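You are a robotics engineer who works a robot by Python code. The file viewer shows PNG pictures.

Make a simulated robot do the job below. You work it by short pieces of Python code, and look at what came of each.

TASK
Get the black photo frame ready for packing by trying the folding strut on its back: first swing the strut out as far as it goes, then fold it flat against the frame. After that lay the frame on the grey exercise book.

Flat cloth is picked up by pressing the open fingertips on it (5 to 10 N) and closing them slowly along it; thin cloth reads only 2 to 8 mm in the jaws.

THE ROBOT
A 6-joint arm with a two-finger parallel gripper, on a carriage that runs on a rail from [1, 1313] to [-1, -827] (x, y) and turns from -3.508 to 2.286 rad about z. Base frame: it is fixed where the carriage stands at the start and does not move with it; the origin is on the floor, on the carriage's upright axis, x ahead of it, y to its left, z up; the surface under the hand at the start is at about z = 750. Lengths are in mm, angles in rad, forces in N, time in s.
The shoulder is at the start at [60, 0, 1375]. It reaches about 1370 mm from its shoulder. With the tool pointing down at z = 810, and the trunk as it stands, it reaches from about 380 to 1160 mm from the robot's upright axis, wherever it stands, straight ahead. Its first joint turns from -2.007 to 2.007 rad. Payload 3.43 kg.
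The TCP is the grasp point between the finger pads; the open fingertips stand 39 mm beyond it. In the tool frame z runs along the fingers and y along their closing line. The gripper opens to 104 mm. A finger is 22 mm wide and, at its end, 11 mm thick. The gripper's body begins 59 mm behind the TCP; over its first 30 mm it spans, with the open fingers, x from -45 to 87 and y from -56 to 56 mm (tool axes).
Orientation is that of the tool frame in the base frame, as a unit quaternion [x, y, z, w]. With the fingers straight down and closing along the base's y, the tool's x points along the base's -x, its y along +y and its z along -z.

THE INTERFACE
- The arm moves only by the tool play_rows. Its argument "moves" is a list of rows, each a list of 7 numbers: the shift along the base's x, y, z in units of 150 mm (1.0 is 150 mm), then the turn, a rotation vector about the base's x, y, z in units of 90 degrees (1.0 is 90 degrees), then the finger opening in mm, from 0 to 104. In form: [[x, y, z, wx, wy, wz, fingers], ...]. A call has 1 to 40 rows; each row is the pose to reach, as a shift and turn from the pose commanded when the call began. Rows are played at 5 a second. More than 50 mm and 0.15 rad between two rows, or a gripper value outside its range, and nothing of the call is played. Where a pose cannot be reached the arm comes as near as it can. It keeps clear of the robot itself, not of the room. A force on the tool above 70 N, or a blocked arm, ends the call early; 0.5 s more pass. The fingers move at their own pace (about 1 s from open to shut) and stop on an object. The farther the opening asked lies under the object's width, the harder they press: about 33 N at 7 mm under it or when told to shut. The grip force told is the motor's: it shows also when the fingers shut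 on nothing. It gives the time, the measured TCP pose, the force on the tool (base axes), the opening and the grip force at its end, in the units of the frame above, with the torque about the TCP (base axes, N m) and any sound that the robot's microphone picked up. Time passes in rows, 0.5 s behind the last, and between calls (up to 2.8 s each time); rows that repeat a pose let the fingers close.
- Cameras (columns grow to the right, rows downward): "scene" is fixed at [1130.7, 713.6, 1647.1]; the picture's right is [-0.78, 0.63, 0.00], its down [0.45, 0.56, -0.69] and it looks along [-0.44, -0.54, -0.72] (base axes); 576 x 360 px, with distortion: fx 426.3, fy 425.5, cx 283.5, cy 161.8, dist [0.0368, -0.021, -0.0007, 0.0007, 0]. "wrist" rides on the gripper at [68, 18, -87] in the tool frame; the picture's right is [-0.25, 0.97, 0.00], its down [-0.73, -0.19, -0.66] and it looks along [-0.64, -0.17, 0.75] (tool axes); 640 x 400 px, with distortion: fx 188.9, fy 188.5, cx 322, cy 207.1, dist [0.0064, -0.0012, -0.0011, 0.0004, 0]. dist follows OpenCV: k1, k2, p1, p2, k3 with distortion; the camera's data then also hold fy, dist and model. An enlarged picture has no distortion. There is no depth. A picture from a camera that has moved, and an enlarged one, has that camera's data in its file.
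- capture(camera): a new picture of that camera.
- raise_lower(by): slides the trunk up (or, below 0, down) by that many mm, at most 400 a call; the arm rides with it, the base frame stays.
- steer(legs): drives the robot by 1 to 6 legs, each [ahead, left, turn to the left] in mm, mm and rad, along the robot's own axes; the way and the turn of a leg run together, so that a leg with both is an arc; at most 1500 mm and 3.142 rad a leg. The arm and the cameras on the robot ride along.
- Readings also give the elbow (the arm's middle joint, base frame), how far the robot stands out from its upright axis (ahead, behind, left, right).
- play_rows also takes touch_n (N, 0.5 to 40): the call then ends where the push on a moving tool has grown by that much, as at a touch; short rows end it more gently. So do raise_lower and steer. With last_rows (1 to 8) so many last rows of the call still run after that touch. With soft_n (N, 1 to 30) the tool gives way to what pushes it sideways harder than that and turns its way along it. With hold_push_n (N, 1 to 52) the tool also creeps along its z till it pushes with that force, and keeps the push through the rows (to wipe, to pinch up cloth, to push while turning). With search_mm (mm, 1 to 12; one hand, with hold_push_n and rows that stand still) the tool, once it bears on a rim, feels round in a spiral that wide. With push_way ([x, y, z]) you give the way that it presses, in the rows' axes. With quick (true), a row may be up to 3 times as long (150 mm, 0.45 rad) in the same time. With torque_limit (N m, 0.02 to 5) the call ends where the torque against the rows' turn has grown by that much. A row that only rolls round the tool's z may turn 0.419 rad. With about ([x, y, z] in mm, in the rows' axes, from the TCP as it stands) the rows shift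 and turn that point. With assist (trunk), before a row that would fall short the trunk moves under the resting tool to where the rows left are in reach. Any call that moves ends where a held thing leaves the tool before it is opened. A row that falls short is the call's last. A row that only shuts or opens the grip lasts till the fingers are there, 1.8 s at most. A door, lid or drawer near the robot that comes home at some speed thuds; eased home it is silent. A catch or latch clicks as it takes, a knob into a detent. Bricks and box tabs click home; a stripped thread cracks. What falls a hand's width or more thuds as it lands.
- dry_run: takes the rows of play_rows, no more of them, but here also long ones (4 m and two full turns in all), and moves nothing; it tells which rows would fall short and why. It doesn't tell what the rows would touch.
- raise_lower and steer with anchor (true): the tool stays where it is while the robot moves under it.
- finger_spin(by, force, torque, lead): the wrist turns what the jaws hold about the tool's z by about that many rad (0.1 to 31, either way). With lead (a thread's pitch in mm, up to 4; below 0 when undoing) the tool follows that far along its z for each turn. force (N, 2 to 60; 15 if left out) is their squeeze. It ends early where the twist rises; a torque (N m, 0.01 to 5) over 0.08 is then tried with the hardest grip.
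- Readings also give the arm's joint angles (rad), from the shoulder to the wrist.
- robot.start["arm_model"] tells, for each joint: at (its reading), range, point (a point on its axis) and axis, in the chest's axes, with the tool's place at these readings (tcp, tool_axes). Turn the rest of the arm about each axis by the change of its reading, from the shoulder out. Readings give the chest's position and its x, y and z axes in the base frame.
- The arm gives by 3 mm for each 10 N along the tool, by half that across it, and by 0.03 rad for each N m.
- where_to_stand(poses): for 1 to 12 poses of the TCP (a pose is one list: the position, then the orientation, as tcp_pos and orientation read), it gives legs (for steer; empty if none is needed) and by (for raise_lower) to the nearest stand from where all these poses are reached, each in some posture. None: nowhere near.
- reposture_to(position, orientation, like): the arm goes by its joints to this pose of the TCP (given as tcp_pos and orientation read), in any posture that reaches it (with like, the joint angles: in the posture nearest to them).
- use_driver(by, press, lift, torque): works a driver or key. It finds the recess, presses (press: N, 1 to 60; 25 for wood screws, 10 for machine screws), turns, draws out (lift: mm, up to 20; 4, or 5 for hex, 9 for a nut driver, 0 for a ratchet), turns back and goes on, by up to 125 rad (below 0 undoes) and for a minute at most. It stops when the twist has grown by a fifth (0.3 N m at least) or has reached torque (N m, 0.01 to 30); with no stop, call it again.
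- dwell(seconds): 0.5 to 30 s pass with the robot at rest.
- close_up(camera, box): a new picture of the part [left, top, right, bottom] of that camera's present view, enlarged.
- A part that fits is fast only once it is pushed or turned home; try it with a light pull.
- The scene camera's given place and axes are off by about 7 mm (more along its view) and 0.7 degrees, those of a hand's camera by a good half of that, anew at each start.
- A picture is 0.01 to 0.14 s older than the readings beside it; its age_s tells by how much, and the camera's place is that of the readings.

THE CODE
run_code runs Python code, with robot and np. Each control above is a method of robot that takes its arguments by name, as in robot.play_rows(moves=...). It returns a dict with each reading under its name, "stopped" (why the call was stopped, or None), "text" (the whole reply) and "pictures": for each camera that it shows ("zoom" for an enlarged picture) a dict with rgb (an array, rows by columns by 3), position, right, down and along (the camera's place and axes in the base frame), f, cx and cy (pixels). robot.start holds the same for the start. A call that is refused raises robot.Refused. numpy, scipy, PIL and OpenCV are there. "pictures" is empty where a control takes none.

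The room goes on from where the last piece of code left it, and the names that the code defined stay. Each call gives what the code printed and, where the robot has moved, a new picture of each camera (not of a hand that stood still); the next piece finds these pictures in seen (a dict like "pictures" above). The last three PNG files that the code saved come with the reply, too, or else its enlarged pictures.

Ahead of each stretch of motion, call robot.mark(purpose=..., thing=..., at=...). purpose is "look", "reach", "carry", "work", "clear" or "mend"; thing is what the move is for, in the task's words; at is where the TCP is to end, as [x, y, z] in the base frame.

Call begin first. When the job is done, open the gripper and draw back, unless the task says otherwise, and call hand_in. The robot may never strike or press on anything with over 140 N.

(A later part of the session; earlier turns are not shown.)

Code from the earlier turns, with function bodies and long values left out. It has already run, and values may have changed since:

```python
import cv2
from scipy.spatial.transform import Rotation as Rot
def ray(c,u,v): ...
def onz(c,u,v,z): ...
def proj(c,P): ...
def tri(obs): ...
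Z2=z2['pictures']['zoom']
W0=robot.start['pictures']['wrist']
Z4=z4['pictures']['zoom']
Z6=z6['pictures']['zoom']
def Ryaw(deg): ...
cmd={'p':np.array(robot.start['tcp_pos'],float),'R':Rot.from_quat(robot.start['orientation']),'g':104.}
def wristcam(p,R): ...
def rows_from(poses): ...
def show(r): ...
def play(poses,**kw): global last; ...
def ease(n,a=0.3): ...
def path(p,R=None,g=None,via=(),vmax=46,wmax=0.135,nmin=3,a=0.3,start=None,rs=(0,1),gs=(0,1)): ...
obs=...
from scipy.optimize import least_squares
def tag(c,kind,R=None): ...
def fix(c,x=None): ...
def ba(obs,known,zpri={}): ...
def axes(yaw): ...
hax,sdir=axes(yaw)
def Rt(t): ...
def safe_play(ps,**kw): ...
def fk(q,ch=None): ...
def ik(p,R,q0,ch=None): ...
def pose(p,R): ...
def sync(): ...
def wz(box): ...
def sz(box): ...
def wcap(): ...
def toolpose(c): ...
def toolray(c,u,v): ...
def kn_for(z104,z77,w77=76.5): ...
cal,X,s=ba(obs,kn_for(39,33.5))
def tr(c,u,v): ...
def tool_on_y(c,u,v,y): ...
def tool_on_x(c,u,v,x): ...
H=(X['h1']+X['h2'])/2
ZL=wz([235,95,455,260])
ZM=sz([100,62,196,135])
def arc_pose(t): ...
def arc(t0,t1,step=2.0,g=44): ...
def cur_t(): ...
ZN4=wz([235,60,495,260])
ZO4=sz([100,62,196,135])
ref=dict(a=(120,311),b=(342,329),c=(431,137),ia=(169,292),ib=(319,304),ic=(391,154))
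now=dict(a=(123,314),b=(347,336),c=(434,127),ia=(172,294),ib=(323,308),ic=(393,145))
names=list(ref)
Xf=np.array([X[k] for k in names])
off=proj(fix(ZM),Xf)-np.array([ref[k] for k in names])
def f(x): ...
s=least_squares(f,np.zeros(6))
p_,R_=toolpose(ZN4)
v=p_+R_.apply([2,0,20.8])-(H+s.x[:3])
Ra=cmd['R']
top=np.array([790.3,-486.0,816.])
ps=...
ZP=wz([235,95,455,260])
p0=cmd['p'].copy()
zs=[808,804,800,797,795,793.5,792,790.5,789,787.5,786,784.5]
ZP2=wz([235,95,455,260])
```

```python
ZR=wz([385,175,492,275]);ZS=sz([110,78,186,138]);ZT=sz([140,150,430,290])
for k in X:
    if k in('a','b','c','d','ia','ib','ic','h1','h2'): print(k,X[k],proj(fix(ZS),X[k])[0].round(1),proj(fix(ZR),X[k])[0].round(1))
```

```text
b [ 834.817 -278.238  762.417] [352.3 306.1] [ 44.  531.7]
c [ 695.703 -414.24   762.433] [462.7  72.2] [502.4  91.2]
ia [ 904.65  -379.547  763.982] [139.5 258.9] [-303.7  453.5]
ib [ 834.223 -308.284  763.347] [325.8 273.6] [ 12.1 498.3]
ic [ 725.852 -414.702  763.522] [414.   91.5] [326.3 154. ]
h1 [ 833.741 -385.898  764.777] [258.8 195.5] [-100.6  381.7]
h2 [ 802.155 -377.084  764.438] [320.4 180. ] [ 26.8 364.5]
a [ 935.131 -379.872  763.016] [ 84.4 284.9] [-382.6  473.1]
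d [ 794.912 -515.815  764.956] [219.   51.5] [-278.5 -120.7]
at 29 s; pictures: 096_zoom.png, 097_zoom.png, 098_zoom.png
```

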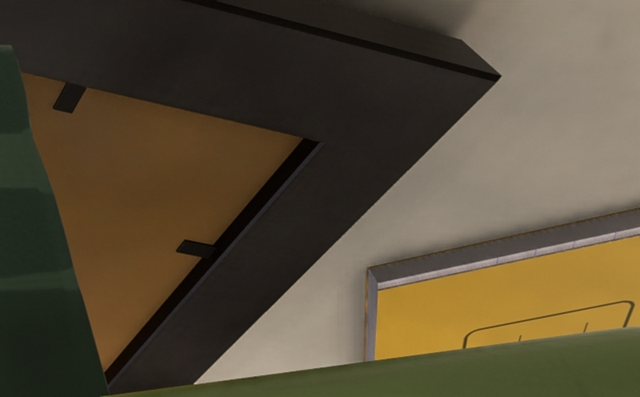

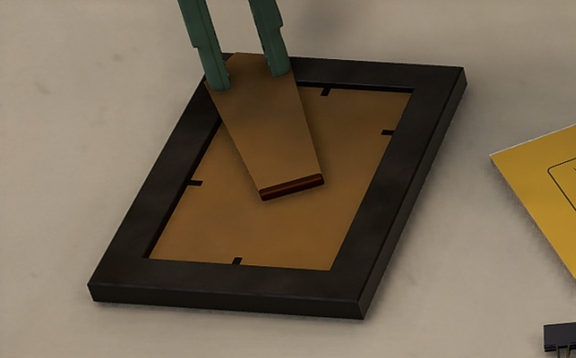

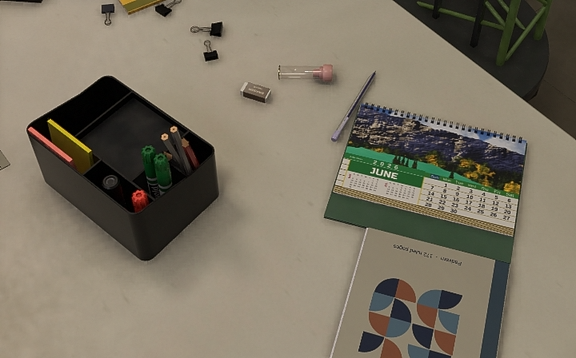

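```python
nowS=dict(a=(87,284),b=(359,302),c=(464,67),ia=(141,258),ib=(330,270),ic=(413,89))
Y={}
for k,uv in nowS.items():
    o=[q for q in obs[k] if q[0] is Z4][0]
    Y[k]=X[k]+onz(fix(ZS),*uv,763.5)-onz(fix(Z4),o[1],o[2],763.5);print(k,Y[k])
print('wrist c',onz(fix(ZR),501,76,762.5),'ic',onz(fix(ZR),323,143,763.5),'d',onz(fix(ZP2),173,113,764.5))
for a,b in(('b','c'),('ib','ic'),('b','a'),('ib','ia')):
    v=Y[a]-Y[b];print(a,b,np.linalg.norm(v),np.degrees(np.arctan2(v[1],v[0])))
t1=onz(fix(ZR),323,143,763.5);t2=onz(fix(ZR),110,391,763.5);u=(t2-t1)/np.linalg.norm(t2-t1);n=np.array([-u[1],u[0],0]);print(u,np.degrees(np.arctan2(u[1],u[0])))
for uv in((303,139),(105,370),(318,142)):
    o,d=ray(fix(ZR),*uv);print('wall',o+d*(((t1-0.7*n)-o)@n)/(d@n))
print('rim width',(onz(fix(ZR),195,383,763.5)-t1)@n,(onz(fix(ZR),497,82,763.5)-t1)@n)
print('tab',onz(fix(ZR),214,246,761),onz(fix(ZR),208,258,761),onz(fix(ZS),195,183,761))
sc=fix(ZT)
def vert(c,top,bot):
    b=onz(c,*bot,750);o,d=ray(c,*top);t=((b-o)[:2]@d[:2])/(d[:2]@d[:2]);return b,o+d*t
print('holder',vert(sc,(134,215),(146,261)),vert(sc,(215,148),(218,196)),vert(sc,(27,125),(45,181)))
print('pencil',tri([(sc,174,129),(fix(W0),229,279)]),'red',tri([(sc,139,197),(fix(W0),261,255)]),'green',tri([(sc,161,158),(fix(W0),244,263)]))
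print('calendar',tri([(sc,324,217),(fix(W0),285,87)]),[onz(sc,*p,755) for p in((359,107),(527,143),(511,262))])
print('book',[onz(fix(Z2),*p,756) for p in((223,63),(408,108),(155,311))],[onz(fix(Z6),*p,756) for p in((62,95),(571,161))])
print(tri([(fix(Z2),320,287),(fix(Z6),447,154)]),tri([(fix(Z2),212,222),(fix(Z6),222,208)]))
```

```text
a [ 933.123 -379.595  763.016]
b [ 832.173 -278.419  762.417]
c [ 694.166 -417.766  762.433]
ia [ 903.465 -379.929  763.982]
ib [ 831.59  -309.481  763.347]
ic [ 724.77  -417.393  763.522]
wrist c [ 695.887 -418.217  762.5  ] ic [ 725.988 -417.921  763.5  ] d [ 795.919 -517.763  764.5  ]
b c 196.12159678900537 45.27695513266921
ib ic 151.84071378583744 45.2915590060351
b a 142.92612196215674 134.93601302506875
ib ia 100.64520961065011 135.57424504432396
[0.695 0.719 0.   ] 45.95814488848912
wall [ 728.206 -416.634  759.728]
wall [ 787.509 -355.314  758.184]
wall [ 726.672 -418.22   763.125]
rim width 19.35959483033547 20.592014636194655
tab [ 750.702 -395.059  761.   ] [ 752.801 -391.664  761.   ] [ 854.56  -421.887  761.   ]
holder (array([945.242, 204.491, 750.   ]), array([945.558, 204.376, 849.326])) (array([825.385, 183.344, 750.   ]), array([822.656, 184.929, 848.719])) (array([984.251,  25.381, 750.   ]), array([981.216,  26.038, 862.417]))
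pencil (array([875.321, 195.362, 926.586]), [6.3231383106945955, 6.3231383106944214]) red (array([929.924, 191.179, 853.341]), [0.7078666490984231, 0.7078666490985474]) green (array([895.043, 192.331, 892.184]), [3.9470386518066447, 3.947038651806519])
calendar (array([741.736, 290.484, 749.844]), [0.09010442462613251, 0.09010442462619489]) [array([593.205, 189.413, 755.   ]), array([463.503, 373.917, 755.   ]), array([613.528, 477.725, 755.   ])]
book [array([714.147, 337.688, 756.   ]), array([615.573, 478.12 , 756.   ]), array([910.579, 473.02 , 756.   ])] [array([714.495, 338.735, 756.   ]), array([815.888, 609.338, 756.   ])]
(array([794.407, 541.632, 755.146]), [0.2605782459582202, 0.2605782459585192]) (array([805.556, 431.315, 700.432]), [1.9489623729539447, 1.9489623729537542])
at 29 s; pictures: none, as the robot has not moved
```

```python
fy=45.3;uF=np.array([np.cos(np.radians(fy)),np.sin(np.radians(fy)),0]);nF=np.array([uF[1],-uF[0],0])
rim=(Y['b']+Y['c']+Y['ib']+Y['ic'])/4+nF*0.6;print(rim)
pre=np.array([rim[0],rim[1],799.])
robot.mark(purpose='reach',thing='black photo frame',at=[float(rim[0]),float(rim[1]),785.])
r=safe_play(path(pre,Ryaw(fy),29,via=[cmd['p']+[0,0,38],pre+[0,0,30]],vmax=28,wmax=0.1,rs=(0.1,0.9),gs=(0.2,0.6)))
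ZU=wz([240,110,400,230]);ZV=sz([110,78,186,138]);print(toolpose(ZU)[0])
```

```text
[ 771.101 -356.187  762.93 ]
{'stopped': None, 'time': 32.3, 'tcp_pos': [770.5, -356.3, 798.5], 'orientation': [-0.388, 0.922, 0.0, 0.0], 'force': [0.1, 0.6, 0.7], 'moment': [0.02, -0.03, -0.02], 'gripper_width': 28.0, 'finger_force': 0.0}
  > joints allow a turn about the tool's z of: [5.061, -2.443]
[ 771.774 -356.954  799.346]
at 32 s; pictures: scene, wrist, 101_zoom.png, 102_zoom.png
```

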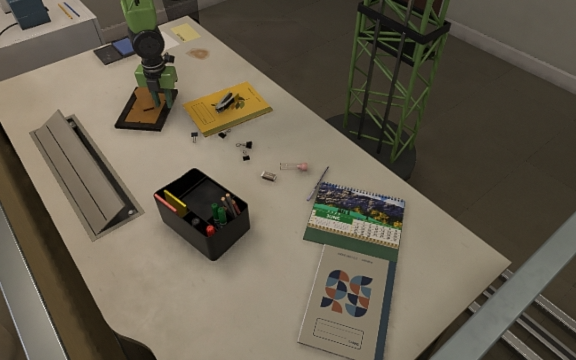

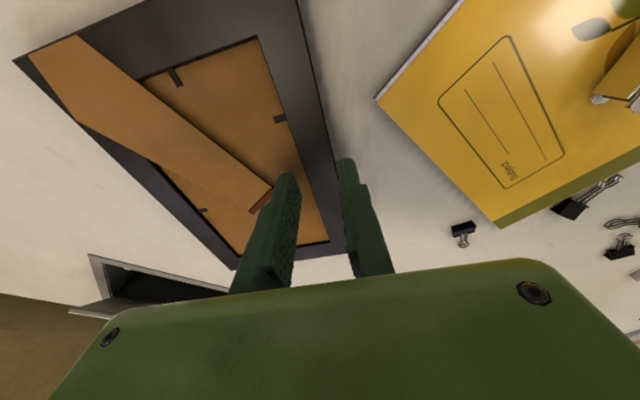

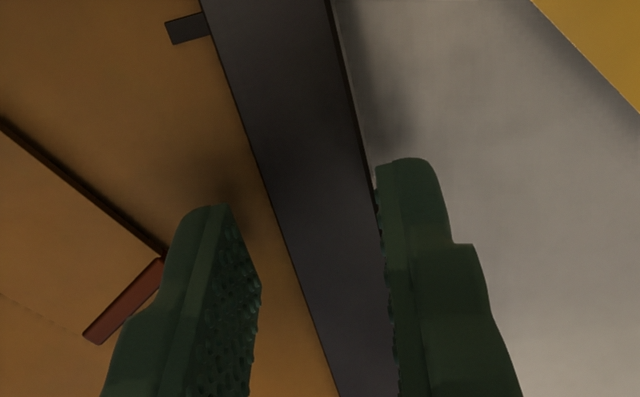

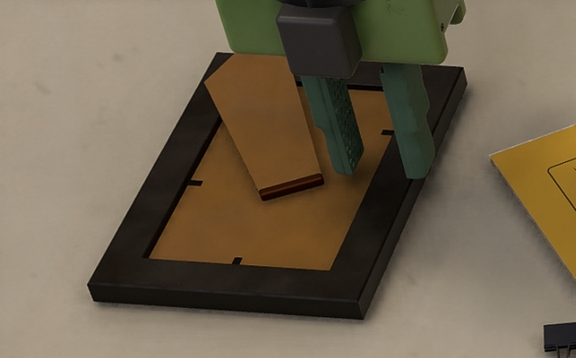

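```python
def tool_on_z(c,u,v,z):
    o,d=tr(c,u,v);return o+d*(z-o[2])/d[2]
print('tips',tool_on_z(ZU,229,205,25.5),tool_on_z(ZU,261,286,25.5),tool_on_z(ZU,376,167,25.5))
for uv in((200,0),(270,202),(340,395),(327,0),(372,203)): print(uv,tool_on_z(ZU,*uv,35))
Wn=wcap()
for uv in((256,36),(330,242),(12,60),(26,55),(76,36),(75,118)): print(uv,tool_on_z(Wn,*uv,35),tool_on_z(Wn,*uv,32))
```

```text
tips [ 10.046 -14.12   25.5  ] [ -9.94  -14.445  25.5  ] [10.571 14.876 25.5  ]
(200, 0) [43.442 -8.009 35.   ]
(270, 202) [ 3.802 -8.654 35.   ]
(340, 395) [-56.395  -8.82   35.   ]
(327, 0) [37.91  12.786 35.   ]
(372, 203) [-1.849 11.878 35.   ]
(256, 36) [75.151 -8.377 35.   ] [74.837 -7.634 32.   ]
(330, 242) [-73.914  -9.404  35.   ] [-70.371  -8.635  32.   ]
(12, 60) [  97.826 -127.71    35.   ] [  96.924 -123.879   32.   ]
(26, 55) [  97.377 -118.662   35.   ] [  96.487 -115.065   32.   ]
(76, 36) [ 96.208 -87.952  35.   ] [ 95.348 -85.15   32.   ]
(75, 118) [  70.081 -126.057   35.   ] [  69.897 -122.269   32.   ]
at 32 s; pictures: none, as the robot has not moved
```

```python
gp=pre-nF*1.2
zs=[796,792.5,790,788.3,787,786,785,784,783,782,781]
r=safe_play([(np.array([gp[0],gp[1],z]),Ryaw(fy),29) for z in zs],touch_n=4)
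ZU2=wz([240,110,400,230]);ZV2=sz([110,78,186,138]);print(toolpose(ZU2)[0])
```

```text
{'stopped': "stopped in row 6: the force on the tool changed by as much as was asked; the commanded pose now lies on the row's line, as far along as the tool got", 'time': 34.1, 'tcp_pos': [771.0, -355.7, 787.1], 'orientation': [-0.388, 0.922, 0.0, 0.0], 'force': [-0.8, -0.6, 0.0], 'moment': [-0.01, 0.0, 0.01], 'gripper_width': 28.0, 'finger_force': 0.2}
  > joints allow a turn about the tool's z of: [5.934, -3.142]
  > stopped in row 6: the force on the tool changed by as much as was asked; the commanded pose now lies on the row's line, as far along as the tool got
[ 769.557 -355.066  787.541]
at 34 s; pictures: scene, wrist, 107_zoom.png, 108_zoom.png
```

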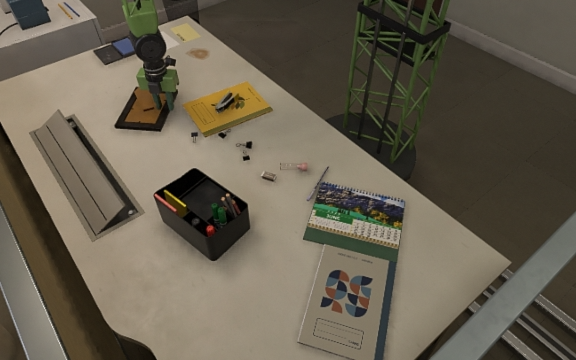

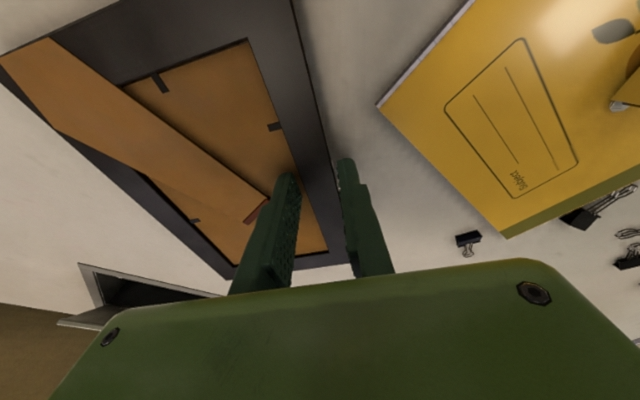

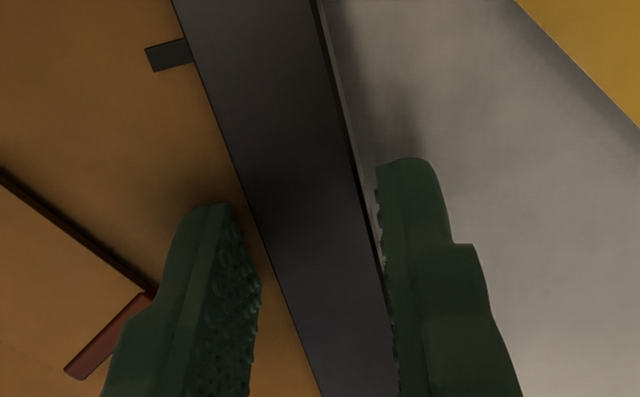

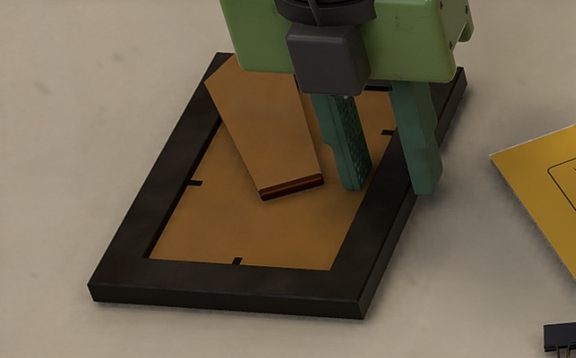

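```python
for uv in((171,0),(249,202),(321,395),(310,0),(362,203)): print(uv,tool_on_z(ZU2,*uv,23))
cmd['p']=np.array([gp[0],gp[1],787.1]);cmd['R']=Ryaw(fy)
p0=cmd['p'].copy()
r=play([(p0-[0,0,1.3],Ryaw(fy),28),(p0-[0,0,2.2],Ryaw(fy),22),(p0-[0,0,2.9],Ryaw(fy),17),(p0-[0,0,2.9],Ryaw(fy),0),(p0-[0,0,2.9],Ryaw(fy),0)])
ZU3=wz([240,110,400,230]);ZV3=sz([110,78,186,138]);print(toolpose(ZU3)[0]);Wg=wcap()
```

```text
(171, 0) [46.606 -9.334 23.   ]
(249, 202) [10.945 -9.451 23.   ]
(321, 395) [-42.86  -10.216  23.   ]
(310, 0) [41.175 11.077 23.   ]
(362, 203) [ 5.354 10.949 23.   ]
{'stopped': None, 'time': 35.6, 'tcp_pos': [769.3, -355.8, 785.7], 'orientation': [-0.384, 0.923, 0.0, 0.0], 'force': [-0.3, 0.4, 6.1], 'moment': [-0.19, 0.25, 0.05], 'gripper_width': 21.9, 'finger_force': 31.7}
  > mean force: [-0.74, 0.19, 5.75]
  > joints allow a turn about the tool's z of: [5.934, -3.142]
[ 770.571 -355.913  784.238]
at 36 s; pictures: scene, wrist, 111_zoom.png, 112_zoom.png
```

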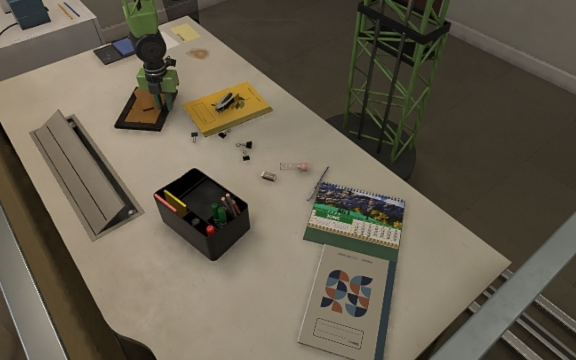

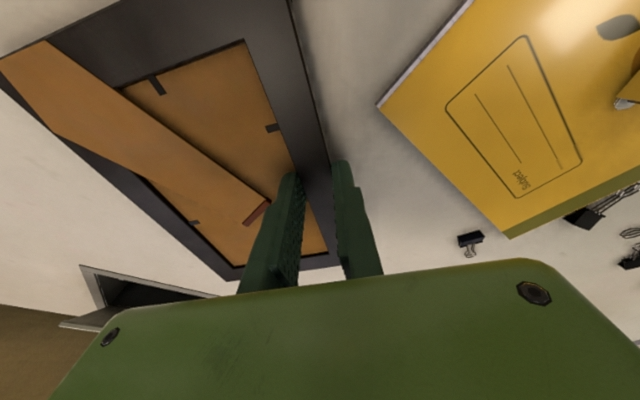

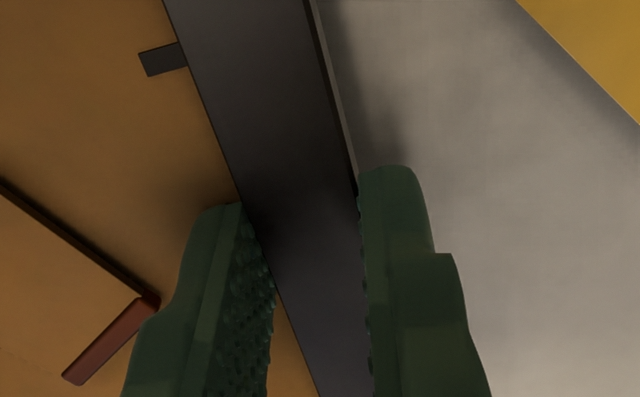

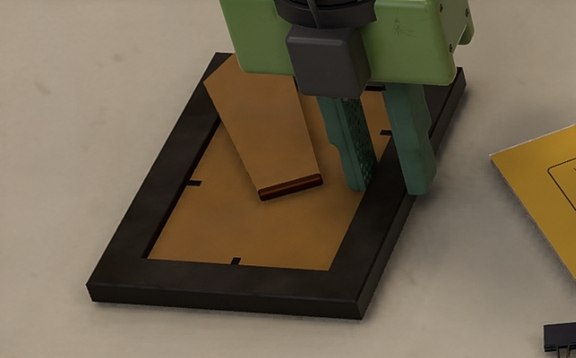

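```python
by=33.9;uB=np.array([np.cos(np.radians(by)),np.sin(np.radians(by)),0]);nB=np.array([uB[1],-uB[0],0])
BC=np.array([764.1,474.7,0]);place=BC-nB*61+uB*2;place[2]=792;print(place)
robot.mark(purpose='carry',thing='black photo frame',at=place.tolist())
p0=cmd['p'].copy()
r=play([(p0+[0,0,z],Ryaw(fy),0) for z in(1.5,3.5,6.5,10.5,15.5,21)])
ZU4=wz([240,110,400,230]);ZV4=sz([110,78,186,138]);print(toolpose(ZU4)[0])
```

```text
[731.738 526.446 792.   ]
{'stopped': None, 'time': 37.2, 'tcp_pos': [769.5, -354.8, 805.3], 'orientation': [-0.385, 0.923, 0.0, -0.002], 'force': [-0.6, -1.1, -1.2], 'moment': [0.07, 0.07, -0.03], 'gripper_width': 21.9, 'finger_force': 32.3}
  > joints allow a turn about the tool's z of: [5.061, -2.443]
[ 769.952 -355.367  805.187]
at 37 s; pictures: scene, wrist, 116_zoom.png, 117_zoom.png
```

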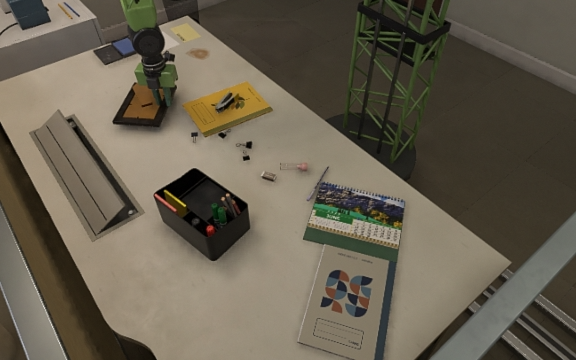

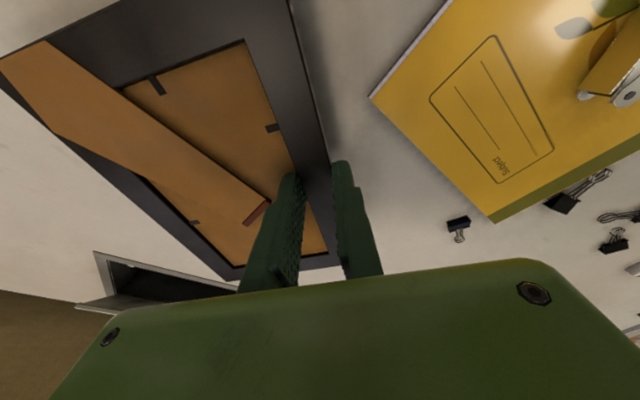

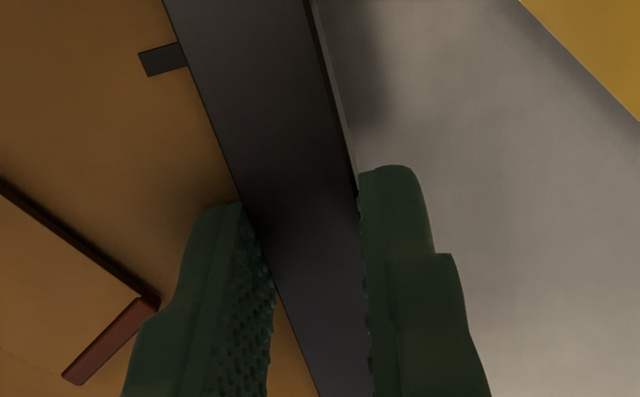

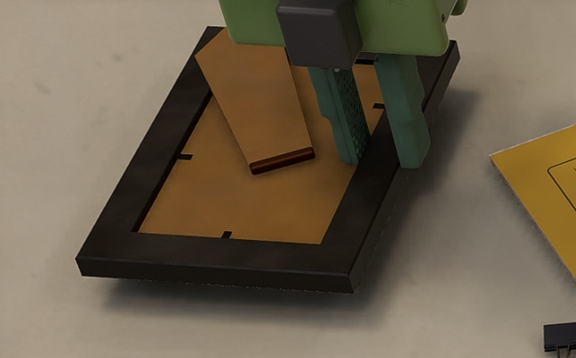

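```python
p0=cmd['p'].copy()
r=safe_play(path((650,-230,897),Ryaw(by),0,via=[p0+[0,0,100]],vmax=26,wmax=0.05,rs=(0.25,1.0),a=0.35))
def slip():
    c=wcap();a=cv2.cvtColor(Wg['rgb'],cv2.COLOR_RGB2GRAY).astype(np.float32);b=cv2.cvtColor(c['rgb'],cv2.COLOR_RGB2GRAY).astype(np.float32)
    out=[]
    for (u,v) in((244,42),(157,85),(256,212)):
        m=cv2.matchTemplate(b[v-22:v+22,u-22:u+22],a[v-12:v+12,u-12:u+12],cv2.TM_CCOEFF_NORMED);_,mx,_,l=cv2.minMaxLoc(m);out.append((l[0]-10,l[1]-10,round(mx,2)))
    return out
sl_=slip();print(sl_)
if r and not r['stopped'] and all(abs(a)<=1 and abs(b)<=1 for a,b,_ in sl_):
    last=robot.steer(legs=[[0,600,0]]);print(last['text']);sync();print(slip())
```

```text
{'stopped': None, 'time': 40.1, 'tcp_pos': [649.5, -230.1, 896.2], 'orientation': [-0.293, 0.956, 0.002, 0.002], 'force': [0.3, -0.3, -1.0], 'moment': [0.07, 0.04, -0.01], 'gripper_width': 21.9, 'finger_force': 32.5}
  > joints allow a turn about the tool's z of: [3.665, -2.269]
[(0, 0, 0.95), (0, 0, 0.99), (0, 0, 0.98)]
time: 43.7
tcp_pos: [650.0, 366.9, 897.7]
orientation: [-0.295, 0.956, 0.001, 0.002]
force: [0.7, 0.2, -1.6]
moment: [0.1, 0.04, 0.02]
gripper_width: 21.9
finger_force: 32.6
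joint angles: [0.14, 1.22, 0.0, 2.169, -0.019, -0.25, -0.716]
elbow: [716.7, 355.8, 1570.1]
trunk travel left (down, up): [-990.0, 0.0]
robot x, y, heading: [-1.9, 447.2, -0.001]
stands out: [800.0, 247.0, 1095.0, 1505.0]
chest position: [-0.1, 447.5, 1375.3]
chest axes: [[1.0, 0.0009, 0.0], [-0.0009, 1.0, 0.0002], [0.0, -0.0002, 1.0]]
[(1, 0, 0.55), (0, 0, 0.99), (0, 0, 0.97)]
at 44 s; pictures: scene, wrist
```

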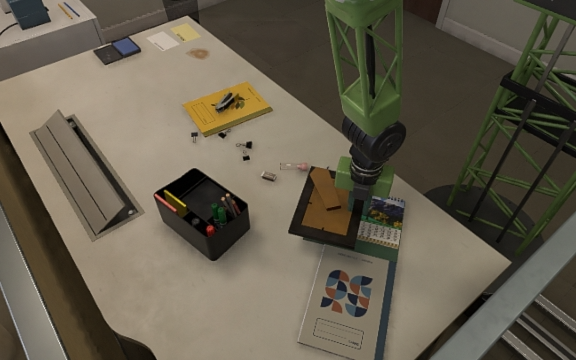

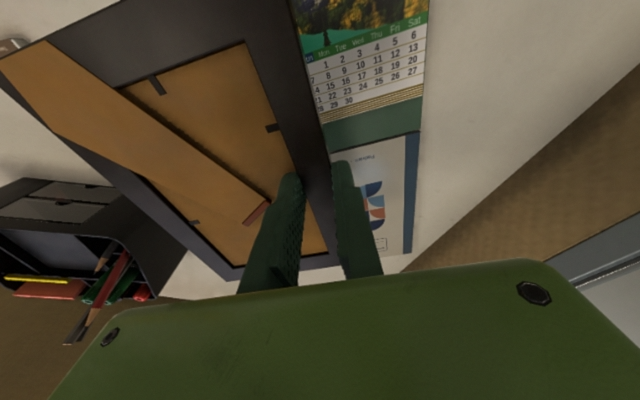

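```python
Wb=wcap();print(onz(fix(Wb),420,131,756),onz(fix(Wb),411,253,756),tri([(fix(Wb),420,131),(fix(Z2),408,108)]))
above=place.copy();above[2]=804
r=safe_play(path(above,Ryaw(by),0,via=[above+[0,0,75]],vmax=26,wmax=0.05,a=0.4))
print(slip())
if r and not r['stopped']:
    r=safe_play([(np.array([place[0],place[1],z]),Ryaw(by),0) for z in(801.5,799,797,795.5,794,793,792,791,790,789,788,787)],touch_n=4)
ZW=sz([270,220,430,360])
```

```text
[618.668 477.599 756.   ] [815.865 609.793 756.   ] (array([617.554, 477.776, 757.434]), [1.3012153713133117, 1.3012153713133447])
{'stopped': None, 'time': 47.0, 'tcp_pos': [731.0, 527.7, 802.8], 'orientation': [-0.29, 0.957, 0.003, -0.001], 'force': [0.8, -0.4, -2.0], 'moment': [0.09, 0.03, 0.0], 'gripper_width': 21.9, 'finger_force': 32.3}
  > joints allow a turn about the tool's z of: [3.491, -2.618]
[(1, -1, 0.58), (0, 0, 0.99), (0, 0, 0.97)]
{'stopped': "stopped in row 8: the force on the tool changed by as much as was asked; the commanded pose now lies on the row's line, as far along as the tool got", 'time': 49.1, 'tcp_pos': [731.9, 527.3, 794.1], 'orientation': [-0.29, 0.957, -0.001, 0.0], 'force': [-0.7, -0.3, 1.1], 'moment': [-0.19, 0.19, 0.03], 'gripper_width': 21.9, 'finger_force': 32.3}
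  > joints allow a turn about the tool's z of: [3.491, -2.618]
  > stopped in row 8: the force on the tool changed by as much as was asked; the commanded pose now lies on the row's line, as far along as the tool got
at 49 s; pictures: scene, wrist, 131_zoom.png
```

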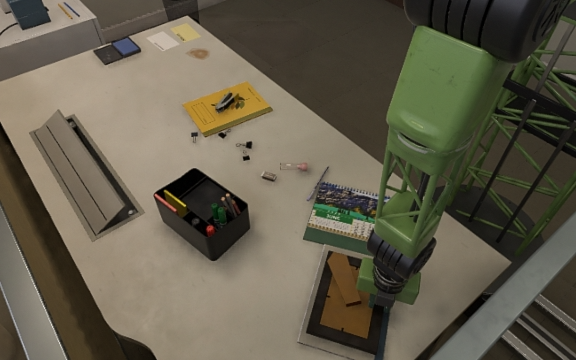

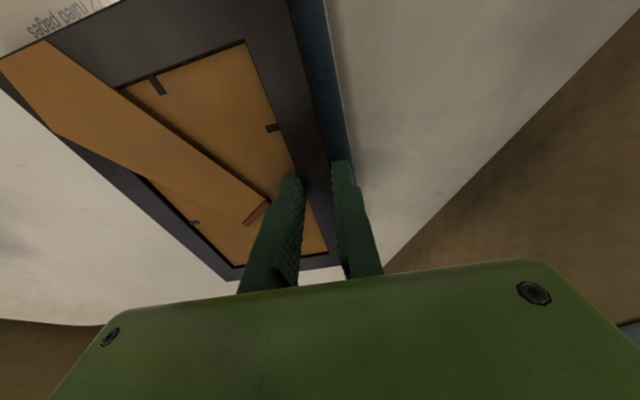

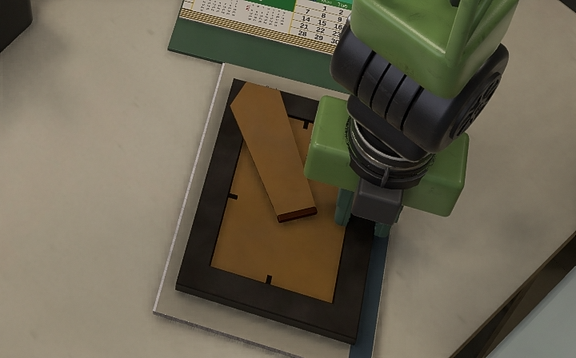

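```python
p0=cmd['p'].copy();Rc=cmd['R']
end=p0+[-45,10,150]
robot.mark(purpose='clear',thing='black photo frame',at=end.tolist())
ps=[(p0,Rc,27),(p0+[0,0,2],Rc,27),(p0+[0,0,8],Rc,27)]
ps+=path(end,Rc,104,via=[p0+[0,0,90]],start=ps[-1],vmax=32,gs=(0.2,1.0),a=0.2)
r=safe_play(ps)
ZX=sz([285,235,405,360]);Wf=wcap();print(proj(fix(Wf),BC+[0,0,770]))
ZY=wz([150,90,380,270])
ZZ=sz([20,10,330,270])
```

```text
{'stopped': None, 'time': 51.7, 'tcp_pos': [686.1, 535.2, 943.9], 'orientation': [-0.29, 0.957, 0.001, 0.0], 'force': [-0.8, -0.6, -1.1], 'moment': [0.02, 0.0, 0.01], 'gripper_width': 103.8, 'finger_force': 0.1}
  > joints allow a turn about the tool's z of: [3.491, -2.618]
[[263.824 156.754]]
at 52 s; pictures: scene, wrist, 135_zoom.png, 137_zoom.png, 138_zoom.png
```

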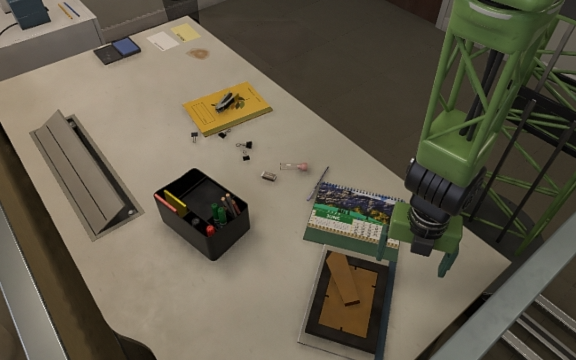

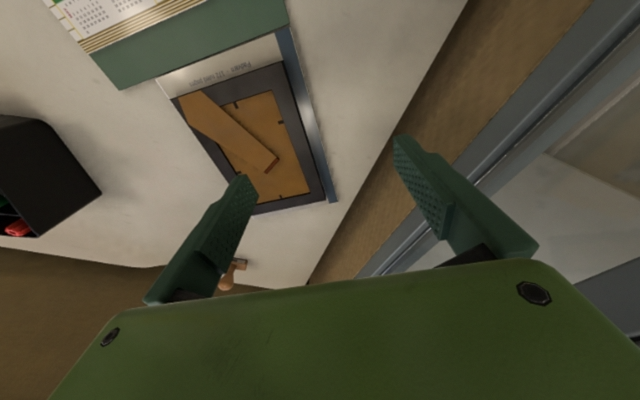

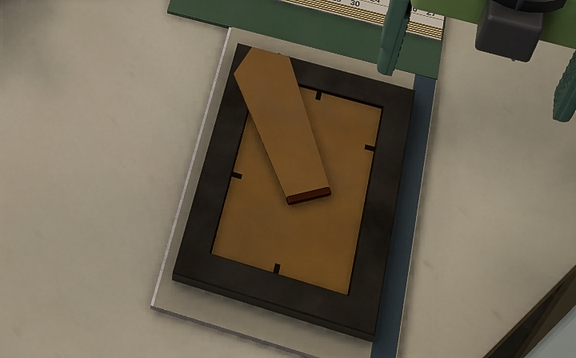

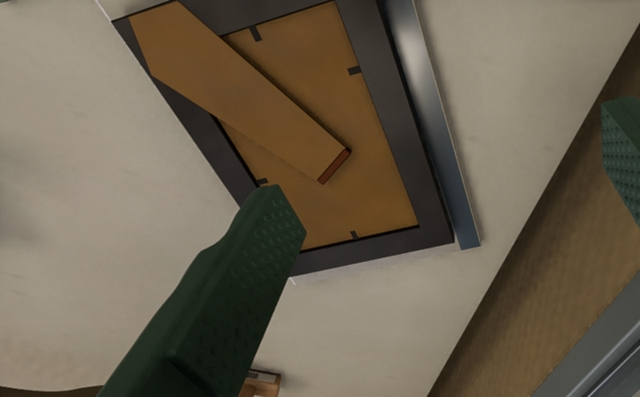

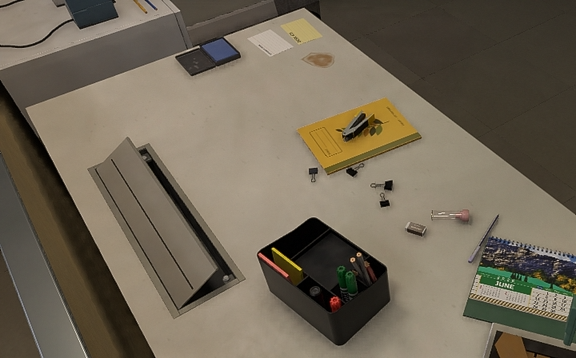

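```python
F={}
for k,(a,b) in dict(tip=((252,47),(129,17)),sl=((234,73),(151,75)),sr=((289,57),(178,1)),d=((237,43),(110,21)),h1=((287,201),(320,182)),h2=((330,191),(349,150)),ib=((349,295),(420,227)),ic=((383,107),(335,0))).items():
    F[k],e=tri([(fix(ZX),*a),(fix(ZY),*b)]);print(k,F[k],round(e[0],1))
v=F['tip']-(F['h1']+F['h2'])/2;print('strut angle',np.degrees(np.arcsin(v[2]/np.linalg.norm(v))))
```

```text
tip [720.506 370.486 773.282] 0.2
sl [748.31  379.154 774.432] 0.1
sr [703.959 396.086 773.963] 0.2
d [726.611 359.417 771.462] 0.3
h1 [788.615 480.817 771.724] 0.3
h2 [758.494 495.381 772.035] 0.3
ib [802.832 557.087 771.315] 0.7
ic [677.404 473.204 772.808] 0.2
strut angle 0.6230285918268879
at 52 s; pictures: none, as the robot has not moved
```

Request:
hand_in()

```text
Handed in.
```

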